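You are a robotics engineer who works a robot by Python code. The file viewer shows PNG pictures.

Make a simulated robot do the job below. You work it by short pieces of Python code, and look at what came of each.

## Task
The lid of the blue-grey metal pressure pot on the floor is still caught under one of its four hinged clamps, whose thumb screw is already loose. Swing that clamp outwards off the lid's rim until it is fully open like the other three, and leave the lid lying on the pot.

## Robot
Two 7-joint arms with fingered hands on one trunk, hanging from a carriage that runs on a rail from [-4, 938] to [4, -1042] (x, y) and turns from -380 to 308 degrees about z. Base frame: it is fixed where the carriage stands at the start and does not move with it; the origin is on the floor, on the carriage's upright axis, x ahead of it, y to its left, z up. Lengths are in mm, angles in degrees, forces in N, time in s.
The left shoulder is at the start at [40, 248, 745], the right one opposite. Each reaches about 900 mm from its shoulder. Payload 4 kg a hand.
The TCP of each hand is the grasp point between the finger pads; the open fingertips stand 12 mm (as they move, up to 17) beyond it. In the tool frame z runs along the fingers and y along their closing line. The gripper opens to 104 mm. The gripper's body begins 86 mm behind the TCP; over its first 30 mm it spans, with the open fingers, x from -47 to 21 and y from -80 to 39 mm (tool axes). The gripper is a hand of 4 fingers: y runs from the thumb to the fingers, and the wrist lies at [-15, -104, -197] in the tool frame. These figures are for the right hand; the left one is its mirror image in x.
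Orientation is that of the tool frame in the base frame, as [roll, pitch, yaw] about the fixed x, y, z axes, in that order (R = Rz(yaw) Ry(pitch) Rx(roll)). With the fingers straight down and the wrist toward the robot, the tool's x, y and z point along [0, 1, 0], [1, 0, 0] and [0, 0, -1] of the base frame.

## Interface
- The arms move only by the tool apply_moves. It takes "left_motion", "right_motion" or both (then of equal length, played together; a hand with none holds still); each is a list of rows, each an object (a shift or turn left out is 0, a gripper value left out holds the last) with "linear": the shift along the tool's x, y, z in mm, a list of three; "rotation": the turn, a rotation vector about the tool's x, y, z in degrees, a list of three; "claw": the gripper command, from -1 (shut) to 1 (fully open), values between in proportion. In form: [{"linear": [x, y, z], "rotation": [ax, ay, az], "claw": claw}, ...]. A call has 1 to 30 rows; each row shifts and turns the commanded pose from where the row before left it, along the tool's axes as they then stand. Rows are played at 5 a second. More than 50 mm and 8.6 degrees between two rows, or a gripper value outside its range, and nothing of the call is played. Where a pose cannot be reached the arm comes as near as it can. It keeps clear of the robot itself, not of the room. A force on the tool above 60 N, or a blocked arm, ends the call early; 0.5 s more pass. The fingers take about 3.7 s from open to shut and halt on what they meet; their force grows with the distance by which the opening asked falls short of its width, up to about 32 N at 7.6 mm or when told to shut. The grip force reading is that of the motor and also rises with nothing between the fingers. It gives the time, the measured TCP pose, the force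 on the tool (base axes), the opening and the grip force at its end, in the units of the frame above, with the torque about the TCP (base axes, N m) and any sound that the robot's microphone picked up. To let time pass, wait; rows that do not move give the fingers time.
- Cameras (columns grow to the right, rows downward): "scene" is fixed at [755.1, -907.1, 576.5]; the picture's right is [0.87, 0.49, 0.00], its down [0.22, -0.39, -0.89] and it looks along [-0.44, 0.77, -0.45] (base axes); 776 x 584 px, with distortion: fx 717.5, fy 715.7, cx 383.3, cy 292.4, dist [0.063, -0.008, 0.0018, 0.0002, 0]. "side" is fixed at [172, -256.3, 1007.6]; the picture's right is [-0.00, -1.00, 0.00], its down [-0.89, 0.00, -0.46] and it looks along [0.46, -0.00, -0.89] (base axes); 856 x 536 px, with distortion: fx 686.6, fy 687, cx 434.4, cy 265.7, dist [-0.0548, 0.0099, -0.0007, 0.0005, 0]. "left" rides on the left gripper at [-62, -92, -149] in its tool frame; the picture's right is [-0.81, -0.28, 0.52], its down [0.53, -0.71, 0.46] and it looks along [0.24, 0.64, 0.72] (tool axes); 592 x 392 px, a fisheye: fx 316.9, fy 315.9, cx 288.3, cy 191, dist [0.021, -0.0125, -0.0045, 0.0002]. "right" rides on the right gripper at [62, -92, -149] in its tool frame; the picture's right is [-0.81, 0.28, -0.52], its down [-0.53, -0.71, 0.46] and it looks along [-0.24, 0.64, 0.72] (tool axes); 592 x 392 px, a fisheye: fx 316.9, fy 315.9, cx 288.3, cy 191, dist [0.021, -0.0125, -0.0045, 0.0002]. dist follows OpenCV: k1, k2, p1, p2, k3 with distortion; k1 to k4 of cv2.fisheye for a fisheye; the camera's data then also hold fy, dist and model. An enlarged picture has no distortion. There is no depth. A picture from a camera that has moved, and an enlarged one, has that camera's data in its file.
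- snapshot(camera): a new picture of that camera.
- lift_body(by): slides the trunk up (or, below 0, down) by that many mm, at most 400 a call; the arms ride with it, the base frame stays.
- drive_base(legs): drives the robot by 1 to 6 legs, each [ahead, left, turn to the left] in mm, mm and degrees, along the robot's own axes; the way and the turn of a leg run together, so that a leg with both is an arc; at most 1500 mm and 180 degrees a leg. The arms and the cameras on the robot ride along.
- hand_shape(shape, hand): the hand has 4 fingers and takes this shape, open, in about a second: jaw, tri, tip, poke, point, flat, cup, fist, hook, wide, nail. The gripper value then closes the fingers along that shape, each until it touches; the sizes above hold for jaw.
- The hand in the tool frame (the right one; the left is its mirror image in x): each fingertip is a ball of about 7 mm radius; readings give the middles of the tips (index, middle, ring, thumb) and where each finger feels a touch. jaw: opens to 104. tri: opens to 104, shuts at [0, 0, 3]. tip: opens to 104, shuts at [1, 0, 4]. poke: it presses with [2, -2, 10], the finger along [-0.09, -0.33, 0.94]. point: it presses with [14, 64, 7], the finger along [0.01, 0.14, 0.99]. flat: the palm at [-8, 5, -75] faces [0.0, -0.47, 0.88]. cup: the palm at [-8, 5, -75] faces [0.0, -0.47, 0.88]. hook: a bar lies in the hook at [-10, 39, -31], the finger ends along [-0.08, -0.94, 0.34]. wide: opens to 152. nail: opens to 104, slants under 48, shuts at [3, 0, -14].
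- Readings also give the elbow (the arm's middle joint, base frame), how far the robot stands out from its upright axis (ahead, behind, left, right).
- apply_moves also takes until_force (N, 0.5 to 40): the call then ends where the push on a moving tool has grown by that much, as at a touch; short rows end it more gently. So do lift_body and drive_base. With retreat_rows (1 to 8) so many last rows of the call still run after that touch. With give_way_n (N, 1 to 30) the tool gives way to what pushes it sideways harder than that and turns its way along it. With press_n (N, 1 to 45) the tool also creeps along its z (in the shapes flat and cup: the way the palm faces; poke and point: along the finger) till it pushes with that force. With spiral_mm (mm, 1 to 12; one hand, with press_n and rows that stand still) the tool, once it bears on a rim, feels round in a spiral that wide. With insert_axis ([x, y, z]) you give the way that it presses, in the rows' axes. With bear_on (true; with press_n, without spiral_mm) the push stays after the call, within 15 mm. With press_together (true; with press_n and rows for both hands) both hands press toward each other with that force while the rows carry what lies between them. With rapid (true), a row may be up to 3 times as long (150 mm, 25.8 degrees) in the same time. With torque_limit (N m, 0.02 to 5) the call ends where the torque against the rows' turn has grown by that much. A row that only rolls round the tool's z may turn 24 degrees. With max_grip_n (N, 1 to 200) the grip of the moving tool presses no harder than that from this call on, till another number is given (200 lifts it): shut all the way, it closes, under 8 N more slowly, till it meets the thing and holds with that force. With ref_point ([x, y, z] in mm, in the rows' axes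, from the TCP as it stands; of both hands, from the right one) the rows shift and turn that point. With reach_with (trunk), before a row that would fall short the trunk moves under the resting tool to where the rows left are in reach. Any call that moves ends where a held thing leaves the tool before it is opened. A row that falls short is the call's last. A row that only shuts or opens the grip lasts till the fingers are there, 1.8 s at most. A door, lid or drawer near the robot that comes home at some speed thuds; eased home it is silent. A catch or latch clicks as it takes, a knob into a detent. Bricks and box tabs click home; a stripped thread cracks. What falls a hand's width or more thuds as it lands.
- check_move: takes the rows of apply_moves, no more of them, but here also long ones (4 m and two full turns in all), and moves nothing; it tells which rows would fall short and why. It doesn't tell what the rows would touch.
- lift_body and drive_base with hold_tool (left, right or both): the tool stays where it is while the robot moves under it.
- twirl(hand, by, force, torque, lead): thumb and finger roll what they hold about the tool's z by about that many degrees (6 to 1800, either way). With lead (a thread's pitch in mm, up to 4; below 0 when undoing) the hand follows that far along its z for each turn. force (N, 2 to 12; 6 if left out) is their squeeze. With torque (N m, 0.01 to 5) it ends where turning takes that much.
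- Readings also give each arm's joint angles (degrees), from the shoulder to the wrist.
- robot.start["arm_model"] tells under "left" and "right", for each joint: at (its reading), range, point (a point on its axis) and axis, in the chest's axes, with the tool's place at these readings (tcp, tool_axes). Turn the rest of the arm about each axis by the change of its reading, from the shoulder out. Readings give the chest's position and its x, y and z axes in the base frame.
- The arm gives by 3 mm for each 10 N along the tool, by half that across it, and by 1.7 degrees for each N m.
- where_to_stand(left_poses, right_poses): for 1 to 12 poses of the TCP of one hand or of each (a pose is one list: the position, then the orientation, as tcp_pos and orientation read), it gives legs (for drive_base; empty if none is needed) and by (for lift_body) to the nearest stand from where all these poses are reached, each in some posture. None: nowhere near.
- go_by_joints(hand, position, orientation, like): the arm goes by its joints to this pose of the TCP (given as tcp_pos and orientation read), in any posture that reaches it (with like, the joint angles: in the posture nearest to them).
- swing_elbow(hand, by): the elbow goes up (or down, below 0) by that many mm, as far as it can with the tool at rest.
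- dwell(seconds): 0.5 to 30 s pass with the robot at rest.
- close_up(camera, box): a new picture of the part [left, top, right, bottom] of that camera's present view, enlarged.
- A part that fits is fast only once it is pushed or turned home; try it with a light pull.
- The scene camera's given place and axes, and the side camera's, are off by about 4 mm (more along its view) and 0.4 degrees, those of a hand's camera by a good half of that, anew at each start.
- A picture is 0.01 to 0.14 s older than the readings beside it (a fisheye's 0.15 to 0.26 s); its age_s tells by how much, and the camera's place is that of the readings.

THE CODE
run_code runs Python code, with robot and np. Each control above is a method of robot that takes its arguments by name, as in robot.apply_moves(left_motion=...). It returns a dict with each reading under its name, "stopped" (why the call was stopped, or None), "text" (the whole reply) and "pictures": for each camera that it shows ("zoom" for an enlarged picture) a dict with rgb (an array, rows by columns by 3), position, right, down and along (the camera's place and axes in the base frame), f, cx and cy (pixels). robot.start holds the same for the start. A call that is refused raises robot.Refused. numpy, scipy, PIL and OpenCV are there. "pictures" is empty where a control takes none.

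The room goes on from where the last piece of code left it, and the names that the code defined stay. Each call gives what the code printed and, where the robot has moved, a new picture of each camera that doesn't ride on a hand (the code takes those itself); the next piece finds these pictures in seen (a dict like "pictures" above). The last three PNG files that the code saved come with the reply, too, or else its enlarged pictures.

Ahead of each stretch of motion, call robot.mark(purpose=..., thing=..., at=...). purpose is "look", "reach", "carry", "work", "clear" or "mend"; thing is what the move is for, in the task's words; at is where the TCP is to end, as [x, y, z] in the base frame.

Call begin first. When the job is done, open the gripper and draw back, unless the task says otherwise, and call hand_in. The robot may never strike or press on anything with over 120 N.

Request:
begin()

```text
The code runs in /workdir/runs/start0.
time_s: 0.0
left_tcp_pos: [388.9, -2.2, 363.0]
left_orientation: [-180.0, 0.1, 90.0]
left_contact_force: [0.7, -0.8, -0.5]
left_wrist_torque: [0.06, -0.01, -0.02]
left_grip_width: 103.4
left_gripper_force: 0.1
left_shape: jaw
left_fingertips: [[-5.8, 57.6, 2.5], [11.4, 59.2, 4.7], [27.5, 60.5, -0.5], [-0.2, -59.2, 2.1]]
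left_joint angles: [-4.7, -1.2, -41.9, 121.1, -27.1, -88.4, 34.1]
left_elbow: [37.5, 220.3, 422.8]
right_tcp_pos: [413.9, -496.4, 422.8]
right_orientation: [180.0, -0.1, 90.1]
right_contact_force: [0.5, 0.3, 0.0]
right_wrist_torque: [0.03, 0.02, 0.0]
right_grip_width: 103.6
right_gripper_force: 0.0
right_shape: jaw
right_fingertips: [[5.4, 58.0, 3.2], [-11.2, 59.4, 4.5], [-27.9, 59.3, 1.0], [0.1, -58.9, 2.4]]
right_joint angles: [-43.2, 60.1, 36.9, 118.9, 59.9, -55.2, 11.0]
right_elbow: [-40.4, -536.9, 622.0]
trunk travel left (down, up): [-27.0, 736.0]
robot x, y, heading: [1.5, 1.3, 0.2]
stands out: [491.0, 100.0, 316.0, 609.0]
chest position: [0.2, 0.8, 744.8]
chest axes: [[1.0, 0.0, 0.0], [0.0, 1.0, 0.0], [0.0, 0.0, 1.0]]
at 0 s; pictures: scene, side
```

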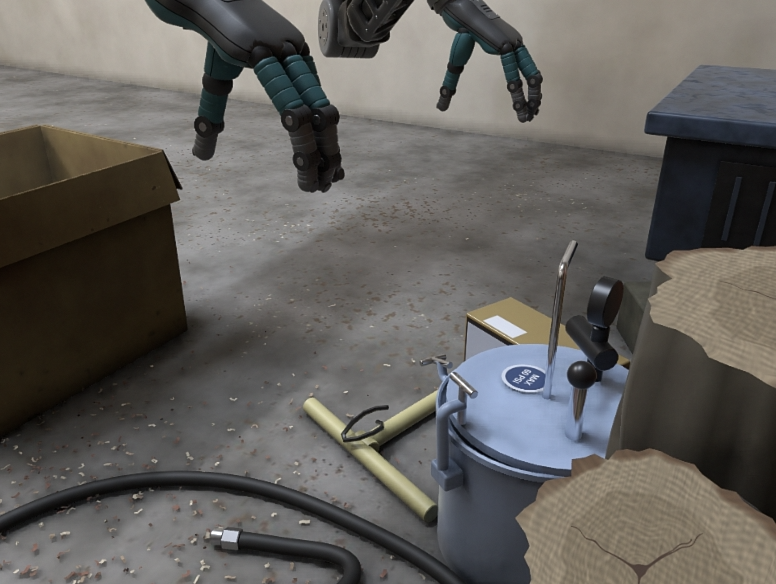

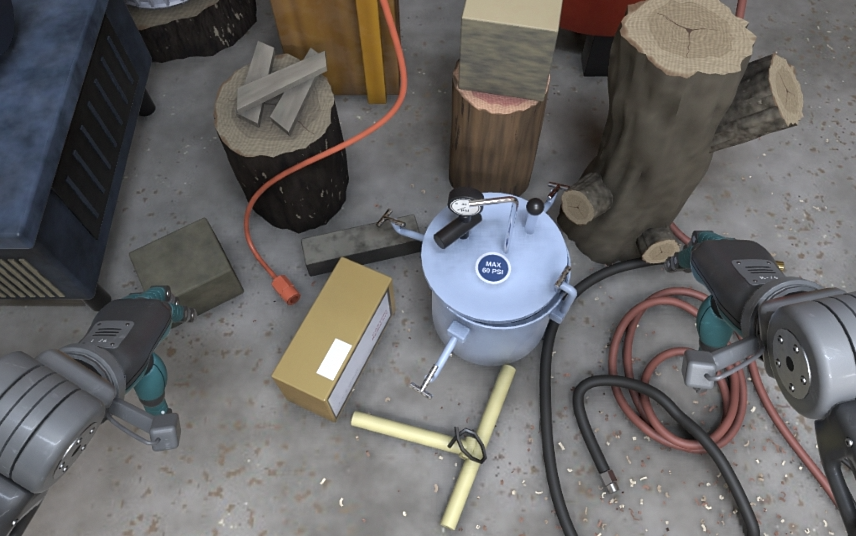

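```python
from PIL import Image
import pickle
def save(p,n): Image.fromarray(p['rgb']).save(n)
Z={}
Z['s1']=robot.close_up(camera='side',box=[500,230,620,350])['pictures']['zoom']
Z['c1']=robot.close_up(camera='scene',box=[385,340,545,500])['pictures']['zoom']
Z['s2']=robot.close_up(camera='side',box=[360,160,600,410])['pictures']['zoom']
for k in Z:
    save(Z[k],k+'.png'); print(k,{a:b for a,b in Z[k].items() if a!='rgb'},Z[k]['rgb'].shape)
print(robot.start.keys())
print(robot.start['arm_model'])
```

```text
s1 {'position': array([ 172. , -256.3, 1007.6]), 'right': array([-0.0036, -1.    ,  0.    ]), 'down': array([-0.886 ,  0.0032, -0.4636]), 'along': array([ 0.4636, -0.0017, -0.886 ]), 'f': 3057.0, 'cx': -133.2, 'cy': 159.3, 'age_s': 0.052} (537, 856, 3)
c1 {'position': array([ 755.1, -907.1,  576.5]), 'right': array([0.869 , 0.4949, 0.    ]), 'down': array([ 0.2245, -0.3941, -0.8912]), 'along': array([-0.441 ,  0.7744, -0.4536]), 'f': 2628.5, 'cx': 89.8, 'cy': -174.0, 'age_s': 0.032} (584, 776, 3)
s2 {'position': array([ 172. , -256.3, 1007.6]), 'right': array([-0.0036, -1.    ,  0.    ]), 'down': array([-0.886 ,  0.0032, -0.4636]), 'along': array([ 0.4636, -0.0017, -0.886 ]), 'f': 1467.6, 'cx': 329.8, 'cy': 226.4, 'age_s': 0.052} (537, 856, 3)
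dict_keys(['stopped', 'text', 'time_s', 'left_tcp_pos', 'left_orientation', 'left_contact_force', 'left_wrist_torque', 'left_grip_width', 'left_gripper_force', 'left_shape', 'left_fingertips', 'left_joint angles', 'left_elbow', 'right_tcp_pos', 'right_orientation', 'right_contact_force', 'right_wrist_torque', 'right_grip_width', 'right_gripper_force', 'right_shape', 'right_fingertips', 'right_joint angles', 'right_elbow', 'trunk travel left (down, up)', 'robot x, y, heading', 'stands out', 'chest position', 'chest axes', 'pictures', 'arm_model'])
{'left': {'at': [-4.66, -1.17, -41.9, 121.12, -27.1, -88.36, 34.14], 'range': [[-66.0, 170.0], [-23.0, 147.0], [-147.0, 147.0], [2.0, 144.0], [-164.0, 164.0], [-115.0, 115.0], [-172.0, 172.0]], 'point': [[40.0, 176.5, 0.0], [40.0, 248.3, 0.0], [32.1, 246.3, -97.0], [36.5, 221.1, -324.8], [122.4, 146.8, -298.3], [284.5, 12.7, -184.8], [317.6, 12.7, -228.7]], 'axis': [[0.0, -1.0, 0.0], [0.9967, 0.0, -0.0812], [0.0812, 0.0205, 0.9965], [-0.6644, -0.7442, 0.0694], [-0.678, 0.561, -0.475], [-0.4482, -0.8277, -0.3378], [-0.6018, -0.0001, 0.7987]], 'slides': [False, False, False, False, False, False, False], 'tcp': [388.9, -2.2, -382.0], 'tool_axes': [[-0.0001, 1.0, 0.0001], [1.0, 0.0001, -0.0001], [-0.0001, 0.0001, -1.0]]}, 'right': {'at': [-43.19, 60.11, 36.92, 118.93, 59.87, -55.19, 11.01], 'range': [[-66.0, 170.0], [-23.0, 147.0], [-147.0, 147.0], [2.0, 144.0], [-164.0, 164.0], [-115.0, 115.0], [-172.0, 172.0]], 'point': [[40.0, -176.5, 0.0], [40.0, -248.3, 0.0], [6.8, -332.7, -35.3], [-41.8, -538.8, -123.0], [74.0, -548.9, -132.0], [310.0, -511.3, -125.1], [343.1, -511.3, -169.0]], 'axis': [[0.0, -1.0, 0.0], [-0.7291, 0.0, 0.6844], [-0.3411, -0.867, -0.3633], [0.0365, -0.3984, 0.9165], [0.9871, 0.1574, 0.0291], [0.1531, -0.9815, 0.1149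], [0.6018, 0.0003, -0.7986]], 'slides': [False, False, False, False, False, False, False], 'tcp': [414.4, -496.2, -322.3], 'tool_axes': [[-0.0006, 1.0, 0.0], [1.0, 0.0006, 0.0], [0.0, 0.0, -1.0]]}}
at 0 s; pictures: s1.png, c1.png, s2.png
```

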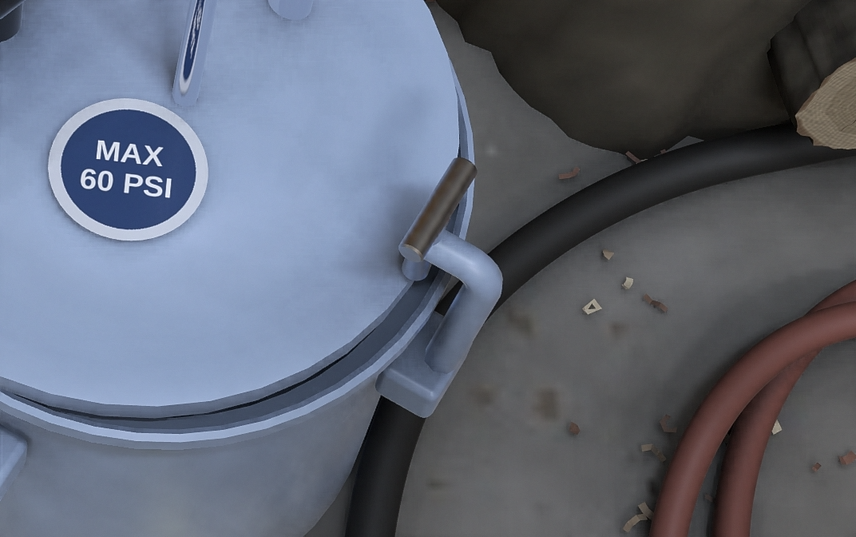

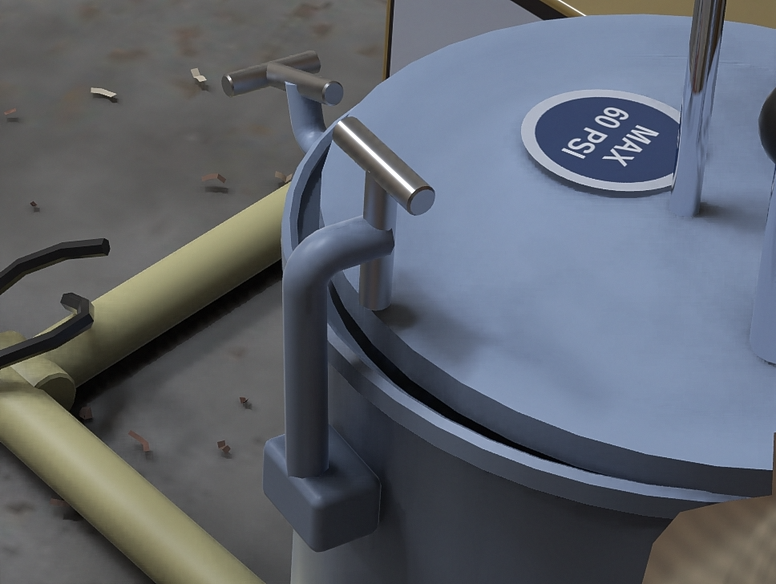

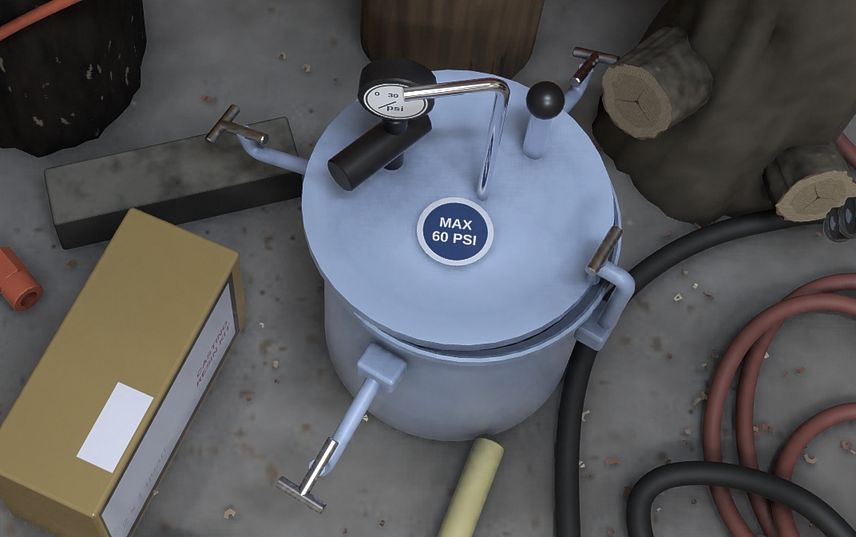

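```python
def ray(p,uv):
    d=np.array(p['along'])+np.array(p['right'])*(uv[0]-p['cx'])/p['f']+np.array(p['down'])*(uv[1]-p['cy'])/p.get('fy',p['f'])
    return np.array(p['position'],float),d/np.linalg.norm(d)
def tri(*obs):
    A=np.zeros((3,3));b=np.zeros(3);rs=[ray(*o) for o in obs]
    for o,d in rs:
        M=np.eye(3)-np.outer(d,d);A+=M;b+=M@o
    X=np.linalg.solve(A,b)
    return X.round(1),[round(float(np.linalg.norm(np.cross(X-o,d))),1) for o,d in rs]
def proj(p,X):
    v=np.array(X)-p['position'];z=v@p['along']
    return np.array([p['cx']+p['f']*(v@p['right'])/z,p['cy']+p.get('fy',p['f'])*(v@p['down'])/z])
def atz(p,uv,z):
    o,d=ray(p,uv);return (o+d*(z-o[2])/d[2]).round(1)
s1,c1,s2=Z['s1'],Z['c1'],Z['s2']
print('T near',tri((s1,(412,251)),(c1,(343,130))))
print('T far',tri((s1,(467,165)),(c1,(421,200))))
print('label',tri((s1,(128,169)),(c1,(609,140))))
print('arm base',tri((s1,(442,360)),(c1,(308,468))))
print('screw tip',tri((s1,(415,271)),(c1,(375,303))))
print('bend',tri((s1,(486,280)),(c1,(308,270))))
print('open T end a',tri((s2,(279,483)),(c1,(316,60))))
print('open T end b',tri((s2,(323,508)),(c1,(229,86))))
print('open screw tip',tri((s2,(332,442)),(c1,(333,93))))
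Z['s3']=robot.close_up(camera='side',box=[395,305,495,405])['pictures']['zoom']
Z['c2']=robot.close_up(camera='scene',box=[380,230,776,584])['pictures']['zoom']
Z['s4']=robot.close_up(camera='side',box=[480,150,760,400])['pictures']['zoom']
for k in ['s3','c2','s4']: save(Z[k],k+'.png')
```

```text
T near (array([ 548.2, -414.3,  225.4]), [3.3, 3.3])
T far (array([ 575.9, -432.3,  225.6]), [3.0, 3.0])
label (array([ 591.2, -337.9,  192.7]), [3.7, 3.7])
arm base (array([ 552.8, -437.2,  140. ]), [2.7, 2.7])
screw tip (array([ 562. , -422.6,  184.4]), [2.8, 2.8])
bend (array([ 551.2, -439.6,  201.2]), [2.6, 2.6])
open T end a (array([ 455.7, -226.4,  113.8]), [1.9, 1.9])
open T end b (array([ 438.7, -254.6,  114.1]), [2.8, 2.8])
open screw tip (array([ 477.6, -260.2,  126.9]), [2.5, 2.5])
at 0 s; pictures: s3.png, c2.png, s4.png
```

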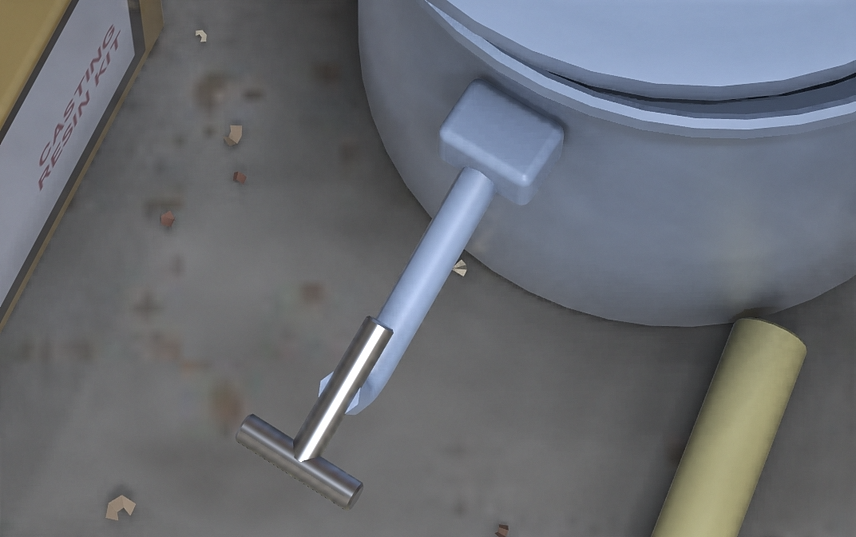

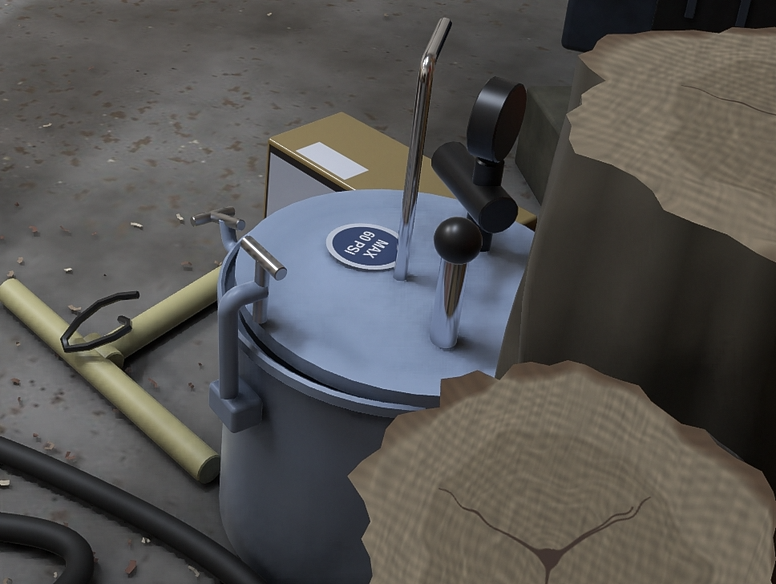

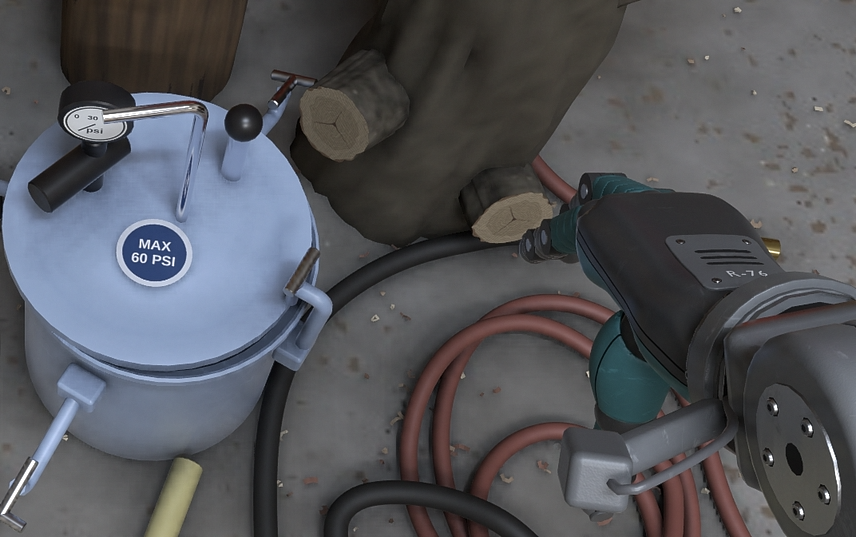

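```python
s3,c2,s4=Z['s3'],Z['c2'],Z['s4']
print('knob',tri((s4,(243,122)),(c2,(458,240))))
print('pipe base',tri((s4,(182,216)),(c2,(401,277))))
print('pipe end',tri((s4,(105,114)),(c2,(445,22))))
P=robot.start['pictures']
print('big branch',tri((P['side'],(786,90)),(P['scene'],(641,566))))
print('stub',tri((s4,(513,220)),(P['scene'],(641,566))))
print('top',tri((P['side'],(688,32)),(P['scene'],(790,300))))
for uv in [(400,245),(300,170),(470,235)]: print('stump foot',atz(s4,uv,0))
r=robot.snapshot(camera='right')['pictures']['right'];save(r,'r0.png')
l=robot.snapshot(camera='left')['pictures']['left'];save(l,'l0.png')
print({a:b for a,b in r.items() if a!='rgb'})
```

```text
knob (array([ 653. , -391. ,  247.7]), [3.6, 3.6])
pipe base (array([ 618.1, -356.8,  192. ]), [3.3, 3.3])
pipe end (array([ 610.4, -301. ,  323.5]), [3.3, 3.3])
big branch (array([ 746.1, -689. ,  363.2]), [3.3, 3.3])
stub (array([ 683.5, -554.5,  185.4]), [59.4, 59.4])
top (array([ 776.7, -553.9,  424.4]), [4.8, 4.8])
stump foot [ 700.7 -547.9    0. ]
stump foot [ 769.  -475.8    0. ]
stump foot [ 709.3 -603.9    0. ]
{'position': array([ 322.2, -436. ,  571.7]), 'right': array([ 0.2761, -0.8103,  0.517 ]), 'down': array([-0.7124, -0.5335, -0.4558]), 'along': array([ 0.6451, -0.2425, -0.7246]), 'f': 316.9, 'cx': 288.3, 'cy': 191.0, 'fy': 315.9, 'dist': array([ 0.021 , -0.0125, -0.0045,  0.0002]), 'model': 'fisheye', 'age_s': 0.24}
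at 0 s; pictures: r0.png, l0.png
```

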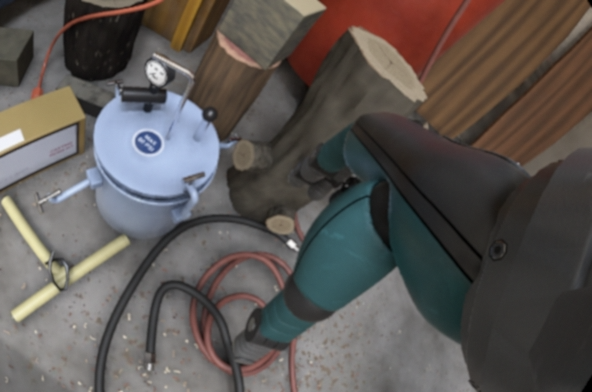

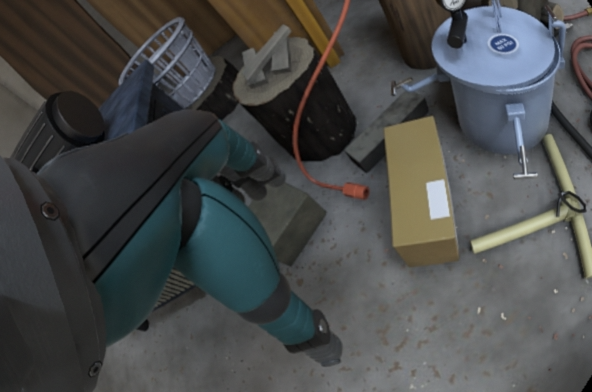

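```python
Z['r1']=robot.close_up(camera='right',box=[120,110,310,250])['pictures']['zoom']
Z['l1']=robot.close_up(camera='left',box=[470,0,590,100])['pictures']['zoom']
Z['r2']=robot.close_up(camera='right',box=[150,160,230,230])['pictures']['zoom']
for k in ['r1','l1','r2']:
    save(Z[k],k+'.png'); print(k,{a:b for a,b in Z[k].items() if a!='rgb'},Z[k]['rgb'].shape)
    print([proj(Z[k],X).round() for X in [(548.2,-414.3,225.4),(575.9,-432.3,225.6),(591.2,-337.9,192.7),(552.8,-437.2,140)]])
```

```text
r1 {'position': array([ 322.2, -436. ,  571.7]), 'right': array([ 0.2761, -0.8103,  0.517 ]), 'down': array([-0.7124, -0.5335, -0.4558]), 'along': array([ 0.6451, -0.2425, -0.7246]), 'f': 885.7, 'cx': 529.7, 'cy': 331.6, 'age_s': 0.24} (592, 592, 3)
[array([226., 298.]), array([290., 278.]), array([110., 183.]), array([226., 395.])]
l1 {'position': array([298. , -65. , 510.5]), 'right': array([-0.2753, -0.81  , -0.5179]), 'down': array([-0.7125,  0.5336, -0.4557]), 'along': array([ 0.6454,  0.2435, -0.724 ]), 'f': 326.8, 'cx': -109.0, 'cy': 700.6, 'age_s': 0.241} (592, 592, 3)
[array([309., 429.]), array([298., 409.]), array([173., 506.]), array([295., 499.])]
r2 {'position': array([ 322.2, -436. ,  571.7]), 'right': array([ 0.2761, -0.8103,  0.517 ]), 'down': array([-0.7124, -0.5335, -0.4558]), 'along': array([ 0.6451, -0.2425, -0.7246]), 'f': 2106.6, 'cx': 983.3, 'cy': 267.1, 'age_s': 0.24} (592, 592, 3)
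[array([261., 188.]), array([413., 140.]), array([-15., -86.]), array([260., 418.])]
at 0 s; pictures: r1.png, l1.png, r2.png
```

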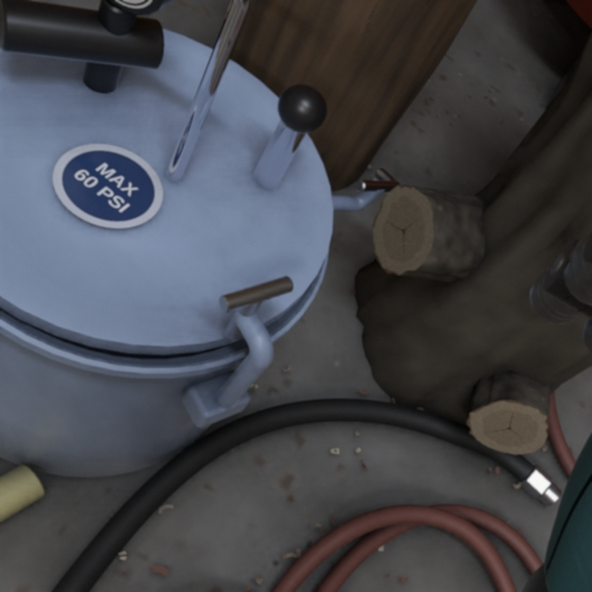

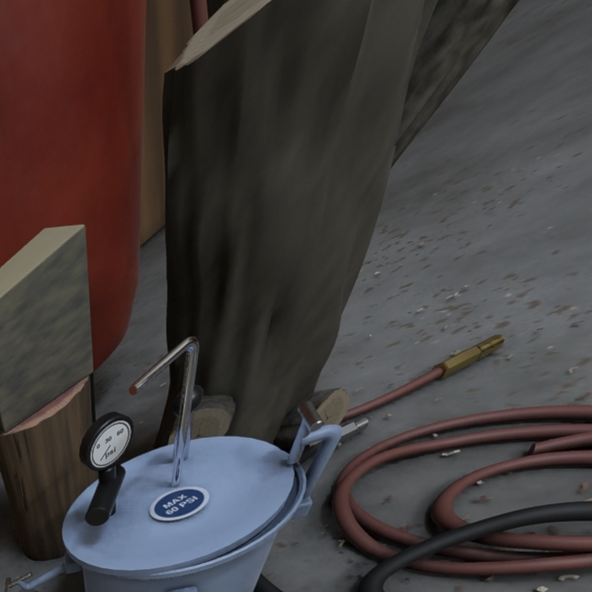

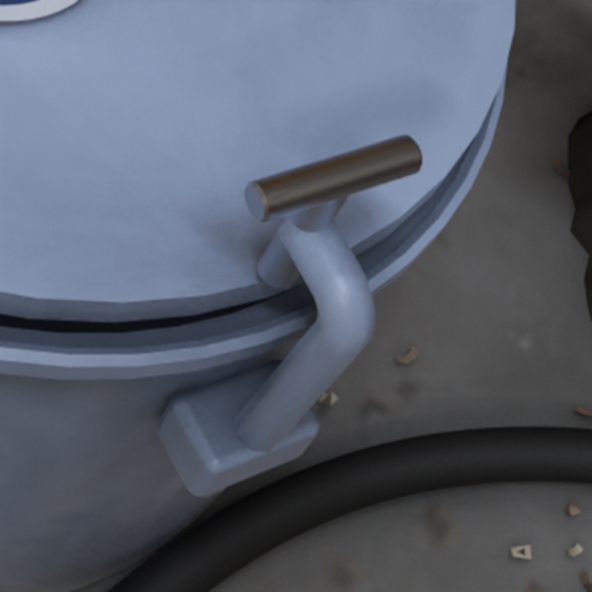

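```python
from scipy.optimize import least_squares
from scipy.spatial.transform import Rotation as Rot
obs={
'Tn':[('s1',(412,251)),('c1',(343,130)),('r2',(256,201)),('l1',(317,426))],
'Tf':[('s1',(467,165)),('c1',(421,200)),('r2',(412,155)),('l1',(304,406))],
'label':[('s1',(128,169)),('c1',(609,140)),('r1',(108,186)),('l1',(179,503))],
'pipe':[('s4',(105,114)),('c2',(445,22)),('l1',(134,389))],
'knob':[('s4',(243,122)),('c2',(458,240)),('r1',(302,108))],
'base':[('s1',(442,360)),('c1',(308,468)),('r2',(255,432))],
'tip':[('s1',(415,271)),('c1',(375,303)),('r2',(276,273))],
'oa':[('s3',(243,428)),('c1',(316,60))],
'ob':[('s3',(354,495)),('c1',(229,86))],
'otip':[('s3',(380,325)),('c1',(333,93))],
'stub1':[('s4',(513,220)),('r1',(509,428))],
'stub2':[('s4',(335,121)),('r1',(404,230))],
}
names=list(obs);cams='scrl'
def adj(p,c):
    R=Rot.from_rotvec(np.radians(c[3:])).as_matrix();q=dict(p)
    q['position']=p['position']+c[:3]
    for a in['right','down','along']:q[a]=R@p[a]
    return q
def res(x):
    C=x[:24].reshape(4,6);X=x[24:].reshape(-1,3);r=[]
    for i,n in enumerate(names):
        for k,uv in obs[n]:
            r+=list((proj(adj(Z[k],C[cams.index(k[0])]),X[i])-uv)/1.5)
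    for i in range(4):
        s=1 if i<2 else .6
        r+=list(C[i,:3]/(2.5*s))+list(C[i,3:]/(.25*s))
    return np.array(r)
x0=np.r_[np.zeros(24),np.concatenate([tri(*[(Z[k],uv) for k,uv in obs[n]])[0] for n in names])]
sol=least_squares(res,x0);C=sol.x[:24].reshape(4,6);X=dict(zip(names,sol.x[24:].reshape(-1,3)))
print(sol.cost,C.round(2))
for n in names:print(n,X[n].round(1))
T=(X['Tn']+X['Tf'])/2;t=X['Tf']-X['Tn'];print(T,np.degrees(np.arctan2(t[1],t[0])))
oT=(X['oa']+X['ob'])/2;d=oT-X['otip'];print(oT,np.degrees(np.arctan2(d[1],d[0])),np.degrees(np.arcsin(d[2]/np.linalg.norm(d))),np.linalg.norm(d))
```

```text
8.771528291505007 [[-1.29 -1.66 -2.12 -0.04  0.17 -0.18]
 [ 0.38 -0.71  2.16  0.13  0.15  0.07]
 [ 0.48  0.34 -0.22 -0.03 -0.01  0.01]
 [-0.15  0.51  0.2   0.02  0.01 -0.  ]]
Tn [ 544.1 -415.   227.7]
Tf [ 571.9 -433.3  227.6]
label [ 587.2 -339.4  195.5]
pipe [ 606.7 -302.9  325.7]
knob [ 649.1 -392.3  249.9]
base [ 548.6 -437.8  142.2]
tip [ 558.1 -423.7  186.9]
oa [ 452.4 -228.4  118.1]
ob [ 434.9 -256.2  118. ]
otip [ 474.4 -262.8  131.4]
stub1 [ 666.4 -608.2   90.1]
stub2 [ 713.2 -473.8  148.8]
[ 557.99291351 -424.12856336  227.62072094] -33.38638628285443
[ 443.66003127 -242.28125305  118.08122526] 146.22882408966186 -19.880523380894218 39.30958827634335
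at 0 s; pictures: none, as the robot has not moved
```

```python
H=np.array([548.7,-438.0,134.4]);ang=np.radians(-123.5);U=np.array([np.cos(ang),np.sin(ang),0]);EZ=np.array([0,0,1.]);TG=np.cross(EZ,U)
def Rm(o):return Rot.from_euler('xyz',o,degrees=True).as_matrix()
def arc(phi,r=93.5):
    a=np.radians(phi);return H+r*(np.sin(a)*U+np.cos(a)*EZ)
def rows(p,R,poses,claw=None):
    out=[];p=np.array(p,float)
    for q,Q in poses:
        row={'linear':[float(v) for v in R.T@(q-p)],'rotation':[float(v) for v in Rot.from_matrix(R.T@Q).as_rotvec(degrees=True)]}
        if claw is not None:row['claw']=claw
        out.append(row);p,R=np.array(q,float),Q
    return out
st=robot.start
ball=np.array([2.6,.3,3.4])
for yaw in (90,105,120):
    Q=Rm([180,0,yaw])
    ps=[(arc(-23)+[0,0,50]-Q@ball,Q)]+[(arc(f)-Q@ball,Q) for f in range(-23,103,10)]
    print(yaw,robot.check_move(right_motion=rows(st['right_tcp_pos'],Rm(st['right_orientation']),ps))['text'])
print(arc(-23),arc(93))
```

```text
90 every row is in reach
right fingertips at the last pose, as now bent (base frame): [[556.0, -513.0, 123.0], [557.0, -530.0, 122.0], [557.0, -547.0, 126.0], [439.0, -518.0, 124.0]]
105 every row is in reach
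right fingertips at the last pose, as now bent (base frame): [[553.0, -498.0, 123.0], [558.0, -514.0, 122.0], [563.0, -530.0, 126.0], [441.0, -534.0, 124.0]]
120 every row is in reach
right fingertips at the last pose, as now bent (base frame): [[546.0, -484.0, 123.0], [556.0, -498.0, 122.0], [564.0, -513.0, 126.0], [448.0, -548.0, 124.0]]
[ 568.86411287 -407.53534864  220.4672038 ] [ 497.16461625 -515.86147148  129.50658809]
at 0 s; pictures: scene, side
```

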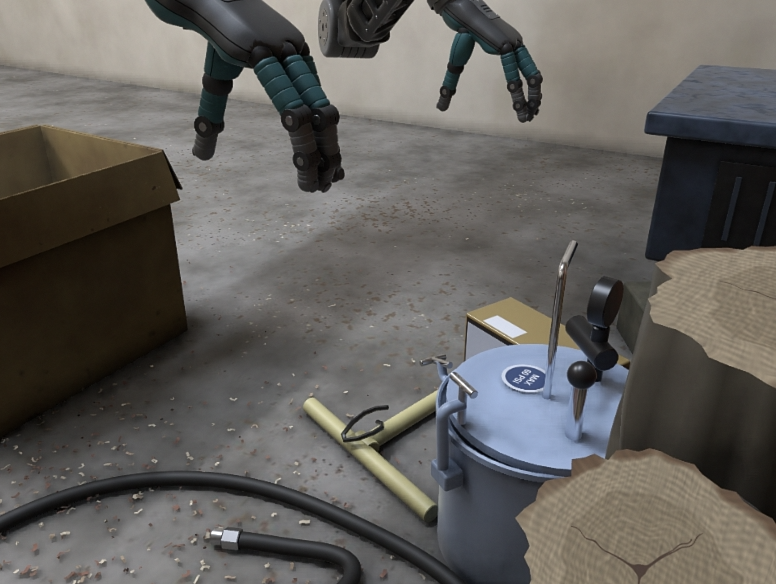

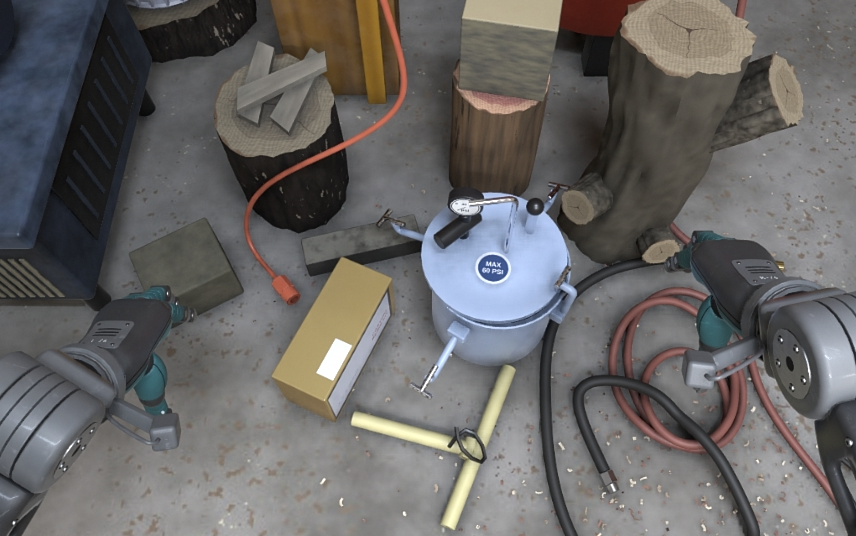

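```python
robot.mark(purpose='reach',thing='hinged clamp still over the lid',at=[569,-410,224])
st=robot.hand_shape(shape='poke',hand='right');print(st['text'])
Z['c3']=robot.close_up(camera='scene',box=[130,0,400,220])['pictures']['zoom'];save(Z['c3'],'c3.png')
r=robot.snapshot(camera='right')['pictures']['right'];save(r,'r0.png')
```

```text
time_s: 1.6
left_tcp_pos: [388.8, -2.3, 362.9]
left_orientation: [-180.0, 0.1, 90.0]
left_contact_force: [-0.6, -0.5, 0.1]
left_wrist_torque: [-0.01, 0.01, -0.01]
left_grip_width: 103.4
left_gripper_force: 0.1
left_shape: jaw
left_fingertips: [[-5.8, 57.6, 2.5], [11.4, 59.2, 4.7], [27.5, 60.5, -0.5], [-0.2, -59.2, 2.1]]
left_joint angles: [-4.7, -1.2, -41.9, 121.1, -27.1, -88.4, 34.1]
left_elbow: [37.5, 220.3, 422.8]
right_tcp_pos: [413.7, -496.4, 422.8]
right_orientation: [180.0, -0.1, 90.1]
right_contact_force: [0.1, 0.4, 1.0]
right_wrist_torque: [0.01, -0.03, 0.02]
right_grip_width: 0.0
right_gripper_force: 0.0
right_shape: poke
right_fingertips: [[0.9, 8.5, 5.5], [-9.2, -3.3, -45.0], [-24.9, -7.5, -49.9], [10.9, 1.2, -38.4]]
right_joint angles: [-43.2, 60.1, 36.9, 118.9, 59.9, -55.2, 11.0]
right_elbow: [-40.4, -536.9, 622.0]
trunk travel left (down, up): [-27.0, 736.0]
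robot x, y, heading: [1.5, 1.3, 0.2]
stands out: [465.0, 100.0, 316.0, 609.0]
chest position: [0.1, 0.8, 744.8]
chest axes: [[1.0, 0.0, -0.0001], [0.0, 1.0, 0.0], [0.0001, 0.0, 1.0]]
at 2 s; pictures: scene, side, c3.png, r0.png
```

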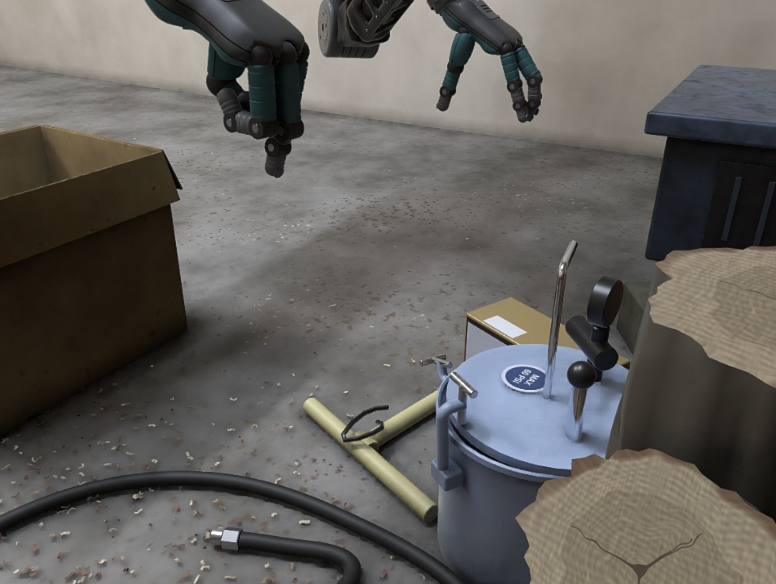

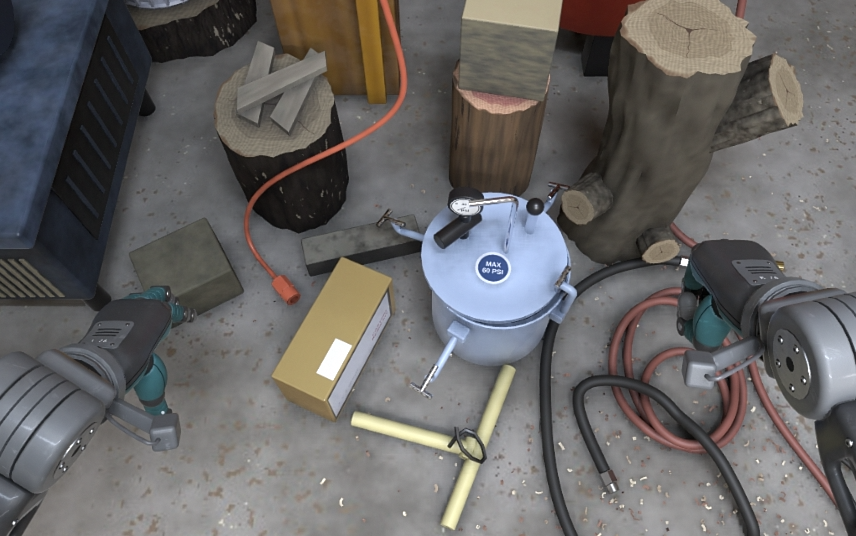

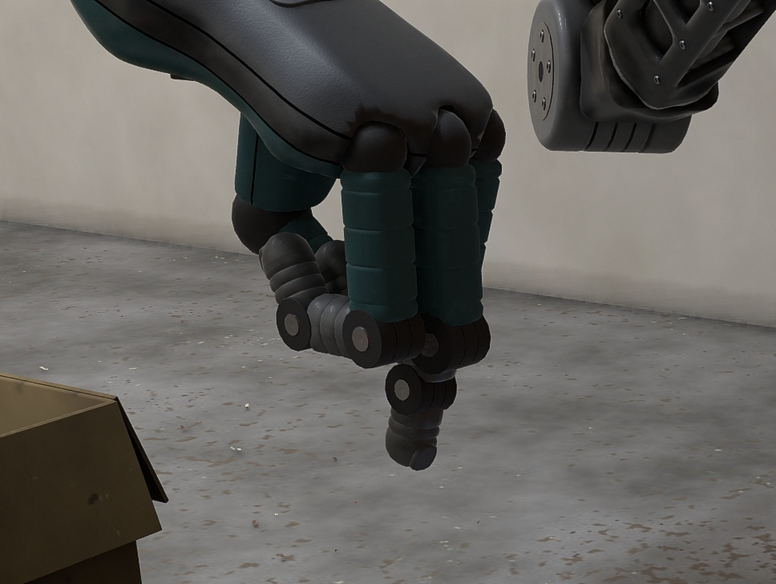

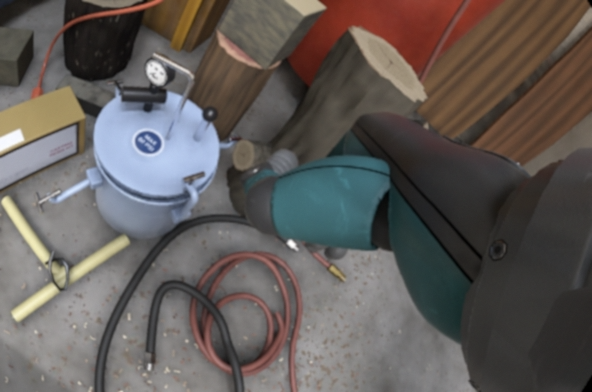

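```python
Q=Rm([180,0,108])
p0=np.array(st['right_tcp_pos']);R0=Rm(st['right_orientation'])
ball=np.array([2,3,4.5])
p1=arc(-23)+[0,0,35]-Q@ball
pc=p1+np.array([-15,-10,90])
N=11;ps=[]
rv=Rot.from_matrix(R0.T@Q).as_rotvec()
for i in range(1,N+1):
    s=i/N;s=s*s*(3-2*s)
    ps.append(((1-s)**2*p0+2*s*(1-s)*pc+s*s*p1,R0@Rot.from_rotvec(rv*s).as_matrix()))
rw=rows(p0,R0,ps);print([round(np.linalg.norm(r['linear'])) for r in rw])
st=robot.apply_moves(right_motion=rw)
def show(st):
    print(st['stopped']);print('\n'.join(l for l in st['text'].split('\n') if not l.startswith('left')))
show(st)
Z['c4']=robot.close_up(camera='scene',box=[380,270,600,490])['pictures']['zoom']
Z['r4']=robot.close_up(camera='right',box=[150,110,330,290])['pictures']['zoom']
Z['l4']=robot.close_up(camera='left',box=[500,0,592,70])['pictures']['zoom']
for k in['c4','r4','l4']:save(Z[k],k+'.png')
```

```text
[8, 21, 30, 34, 35, 33, 29, 24, 18, 12, 4]
None
time_s: 4.3
right_tcp_pos: [565.3, -410.4, 258.1]
right_orientation: [179.9, 0.0, 108.0]
right_contact_force: [0.1, -0.3, 1.5]
right_wrist_torque: [-0.04, 0.0, -0.02]
right_grip_width: 0.0
right_gripper_force: 0.0
right_shape: poke
right_fingertips: [[2.7, -1.3, 2.9], [-8.5, -4.5, -47.7], [-25.0, -8.3, -55.5], [6.3, -2.5, -40.5]]
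right_joint angles: [16.7, 49.5, -27.2, 79.5, 60.6, -42.6, -13.2]
right_elbow: [130.4, -485.8, 542.6]
right joints allow a turn about the tool's z of: [160.0, -80.0]
trunk travel left (down, up): [-27.0, 736.0]
robot x, y, heading: [1.5, 1.3, 0.2]
stands out: [613.0, 94.0, 316.0, 564.0]
chest position: [0.2, 0.7, 744.7]
chest axes: [[1.0, 0.0, 0.0001], [0.0, 1.0, 0.0], [-0.0001, 0.0, 1.0]]
at 4 s; pictures: scene, side, c4.png, r4.png, l4.png
```

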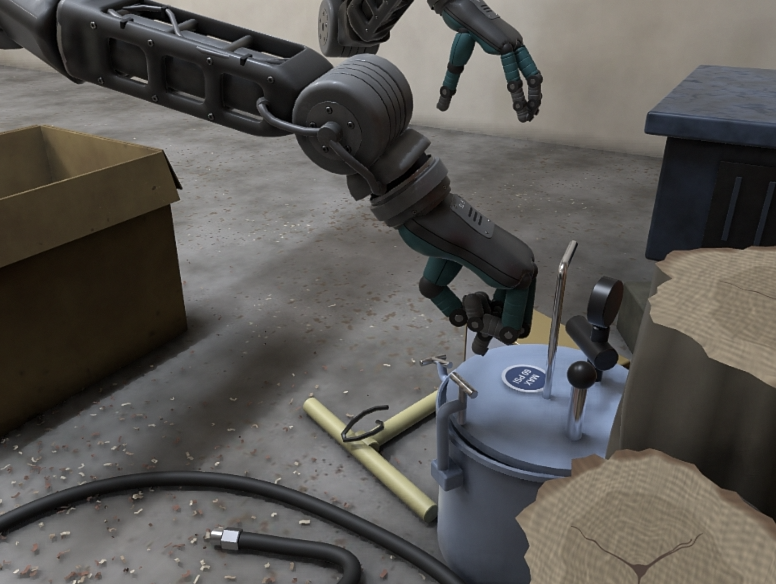

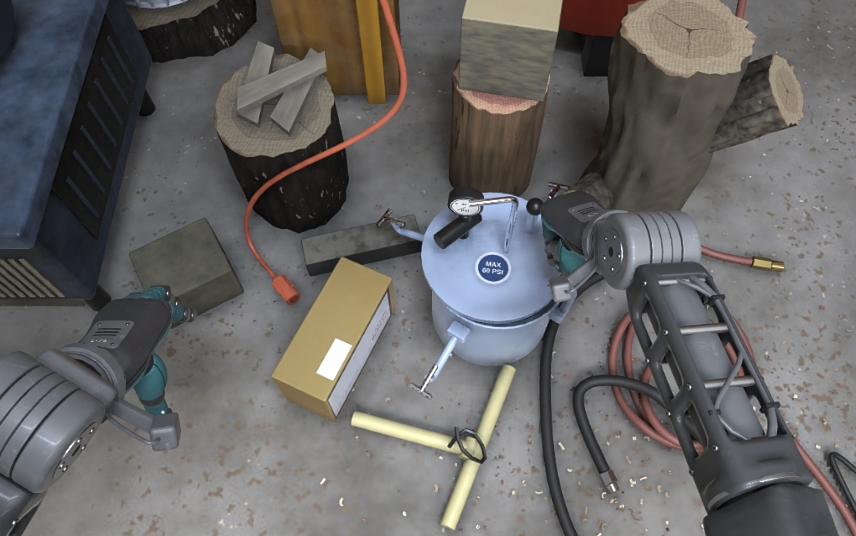

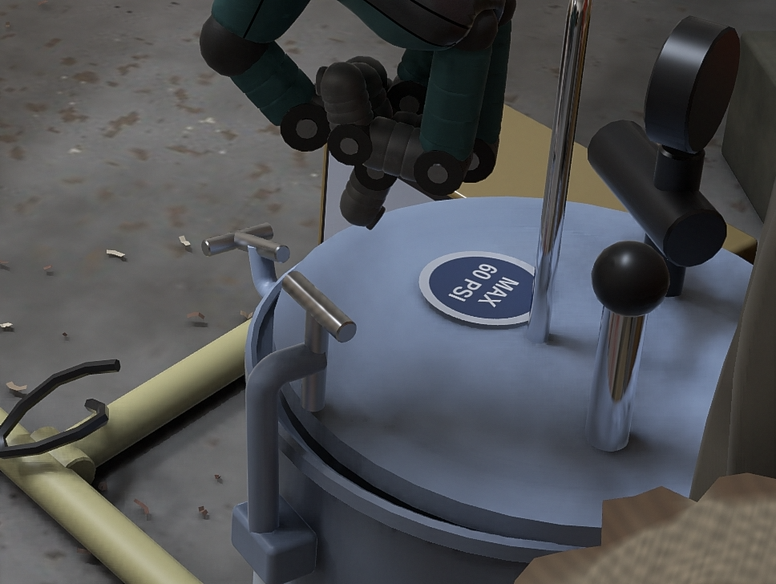

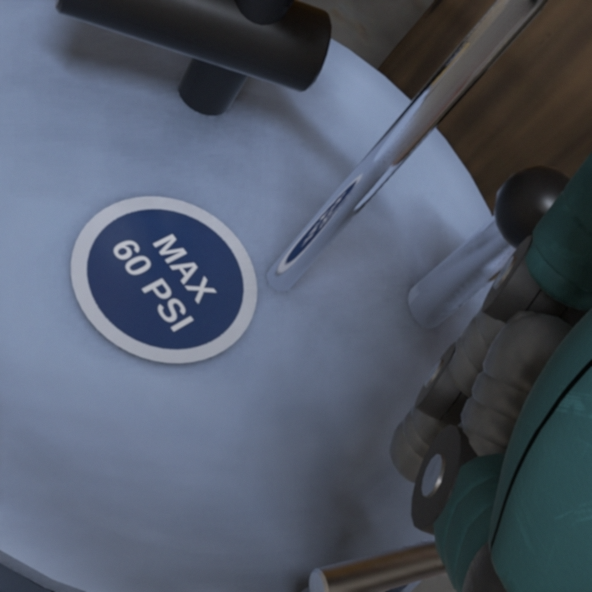

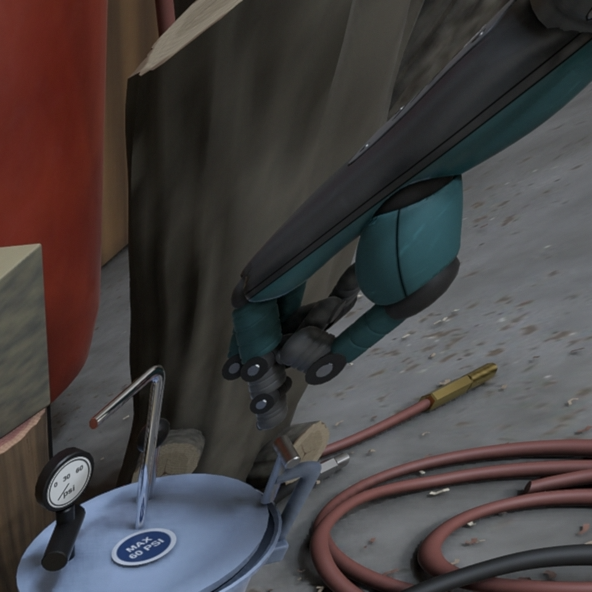

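```python
ball=np.array(st['right_fingertips'][0]);B=np.array(st['right_tcp_pos'])+Rm(st['right_orientation'])@ball
print(B)
c4=adj(Z['c4'],C[1]);l4=adj(Z['l4'],C[3])
print(proj(c4,B),proj(l4,B),proj(Z['r4'],B))
print(proj(Z['r4'],X['Tn']),proj(Z['r4'],X['label']))
print(tri((c4,(361,207)),(l4,(270,417))))
print('rel',(B-H)@U,(B-H)@TG,(T-H)@U,(T-H)@TG)
```

```text
[ 563.23409625 -408.23230481  255.19773549]
[356.59858422 214.7236559 ] [270.80172406 427.14748291] [422.11638442 453.98576657]
[327.00701256 583.00820408] [171.89623052 270.81642634]
(array([ 566.4, -410.3,  260.4]), [1.0, 1.0])
rel -32.84476424364659 -4.310115138726185 -16.696297009987916 0.0930698971117732
at 4 s; pictures: none, as the robot has not moved
```

```python
Z['r5']=robot.close_up(camera='right',box=[210,210,350,370])['pictures']['zoom']
Z['l5']=robot.close_up(camera='left',box=[535,0,575,40])['pictures']['zoom']
Z['c5']=robot.close_up(camera='scene',box=[425,310,525,410])['pictures']['zoom']
for k in['r5','l5','c5']:
    save(Z[k],k+'.png');a=adj(Z[k],C[cams.index(k[0])]);print(k,Z[k]['f'],Z[k]['f']/((B-a['position'])@a['along']),proj(a,B),proj(a,X['Tn']),proj(a,X['Tf']))
```

```text
r5 1009.2 5.521621583674674 [287.62809494 143.32499483] [186.00824244 280.90987166] [327.74123058 244.42714302]
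l5 1198.1 4.399929033491795 [178.60623935 204.51376872] [254.55971291 325.56207221] [211.77301767 251.31229287]
c5 4188.8 6.777166258623526 [404.56000292 237.37658852] [259.36702004 380.67670324] [380.57081714 494.53328247]
at 4 s; pictures: r5.png, l5.png, c5.png
```

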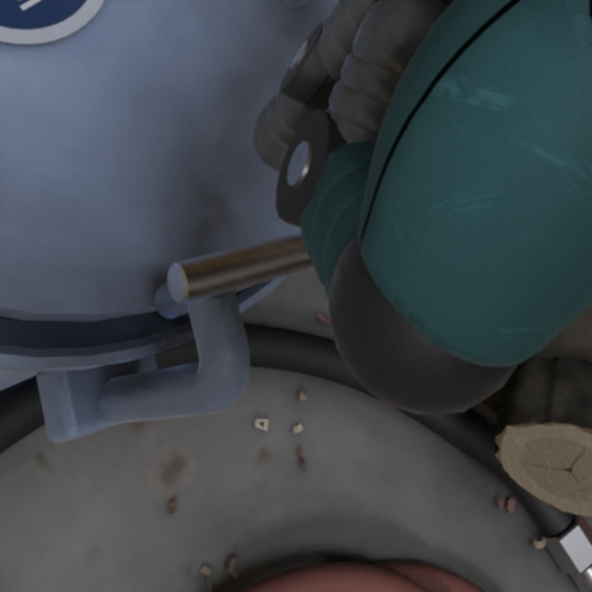

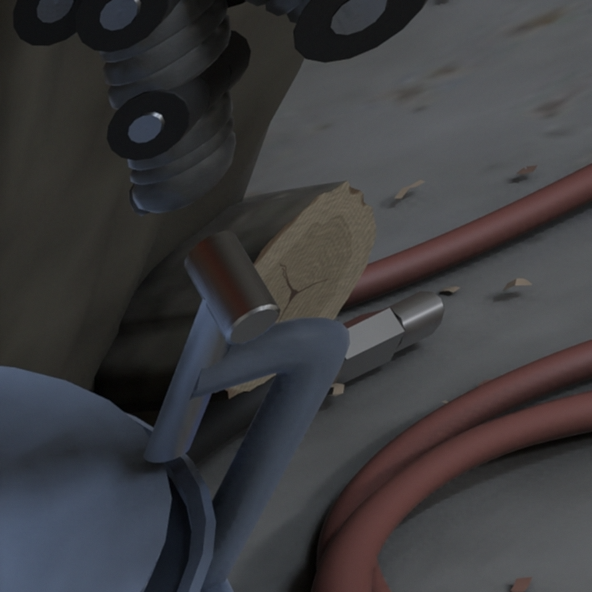

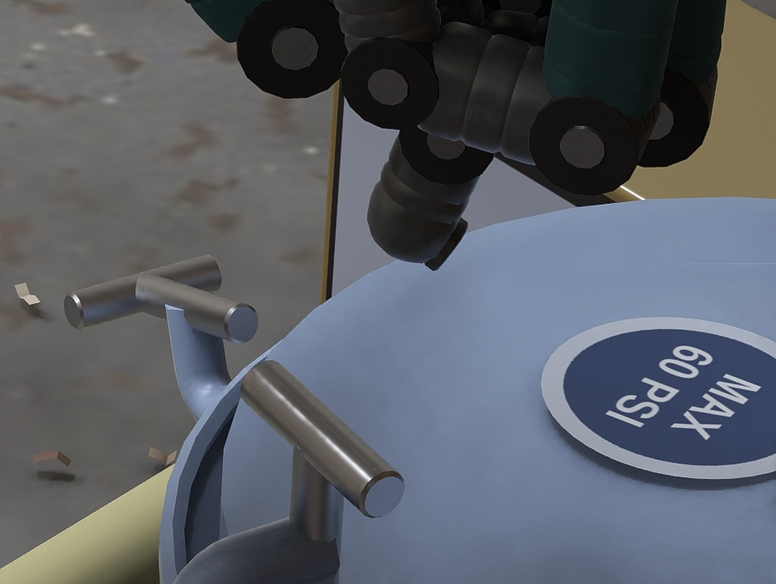

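```python
ball=np.array([1.,0,0])
def cur(): return np.array(st['right_tcp_pos']),Rm(st['right_orientation'])
p0,R0=cur();p1=arc(-22,92.5)-Q@ball
st=robot.apply_moves(right_motion=rows(p0,R0,[(p0+(p1-p0)*s,Q) for s in(.25,.6,.87,1)]))
print(st['stopped'],st['right_tcp_pos'],st['right_contact_force'])
robot.mark(purpose='work',thing='hinged clamp: swing it outwards off the lid',at=[float(v) for v in arc(93,92.5)-Q@ball])
if np.linalg.norm(st['right_contact_force'])<4:
    ps=[(arc(f,92.5)-Q@ball,Q) for f in np.arange(-19,45,3)]
    st=robot.apply_moves(right_motion=rows(*cur(),ps),until_force=8)
show(st)
Z['c6']=robot.close_up(camera='scene',box=[360,340,560,540])['pictures']['zoom']
Z['r6']=robot.close_up(camera='right',box=[170,150,350,330])['pictures']['zoom']
for k in['c6','r6']:save(Z[k],k+'.png')
```

```text
None [571.3, -409.4, 219.1] [-0.2, -0.2, 0.9]
None
time_s: 10.7
right_tcp_pos: [512.8, -493.1, 202.7]
right_orientation: [179.9, 0.0, 108.0]
right_contact_force: [-0.3, 0.7, 0.6]
right_wrist_torque: [-0.02, 0.0, 0.02]
right_grip_width: 0.0
right_gripper_force: 0.0
right_shape: poke
right_fingertips: [[1.8, 0.6, 3.2], [-8.5, -4.5, -47.7], [-25.0, -8.3, -55.5], [6.3, -2.5, -40.5]]
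right_touch: [[-2.9, 2.4, 9.9], -, -, -]
right_joint angles: [8.3, 52.3, -22.5, 70.2, 78.3, -35.6, -34.9]
right_elbow: [97.3, -496.1, 540.2]
right joints allow a turn about the tool's z of: [160.0, -60.0]
trunk travel left (down, up): [-27.0, 736.0]
robot x, y, heading: [1.5, 1.3, 0.2]
stands out: [560.0, 94.0, 316.0, 595.0]
chest position: [0.3, 0.9, 744.6]
chest axes: [[1.0, 0.0, 0.0002], [0.0, 1.0, 0.0001], [-0.0002, -0.0001, 1.0]]
at 11 s; pictures: scene, side, c6.png, r6.png
```

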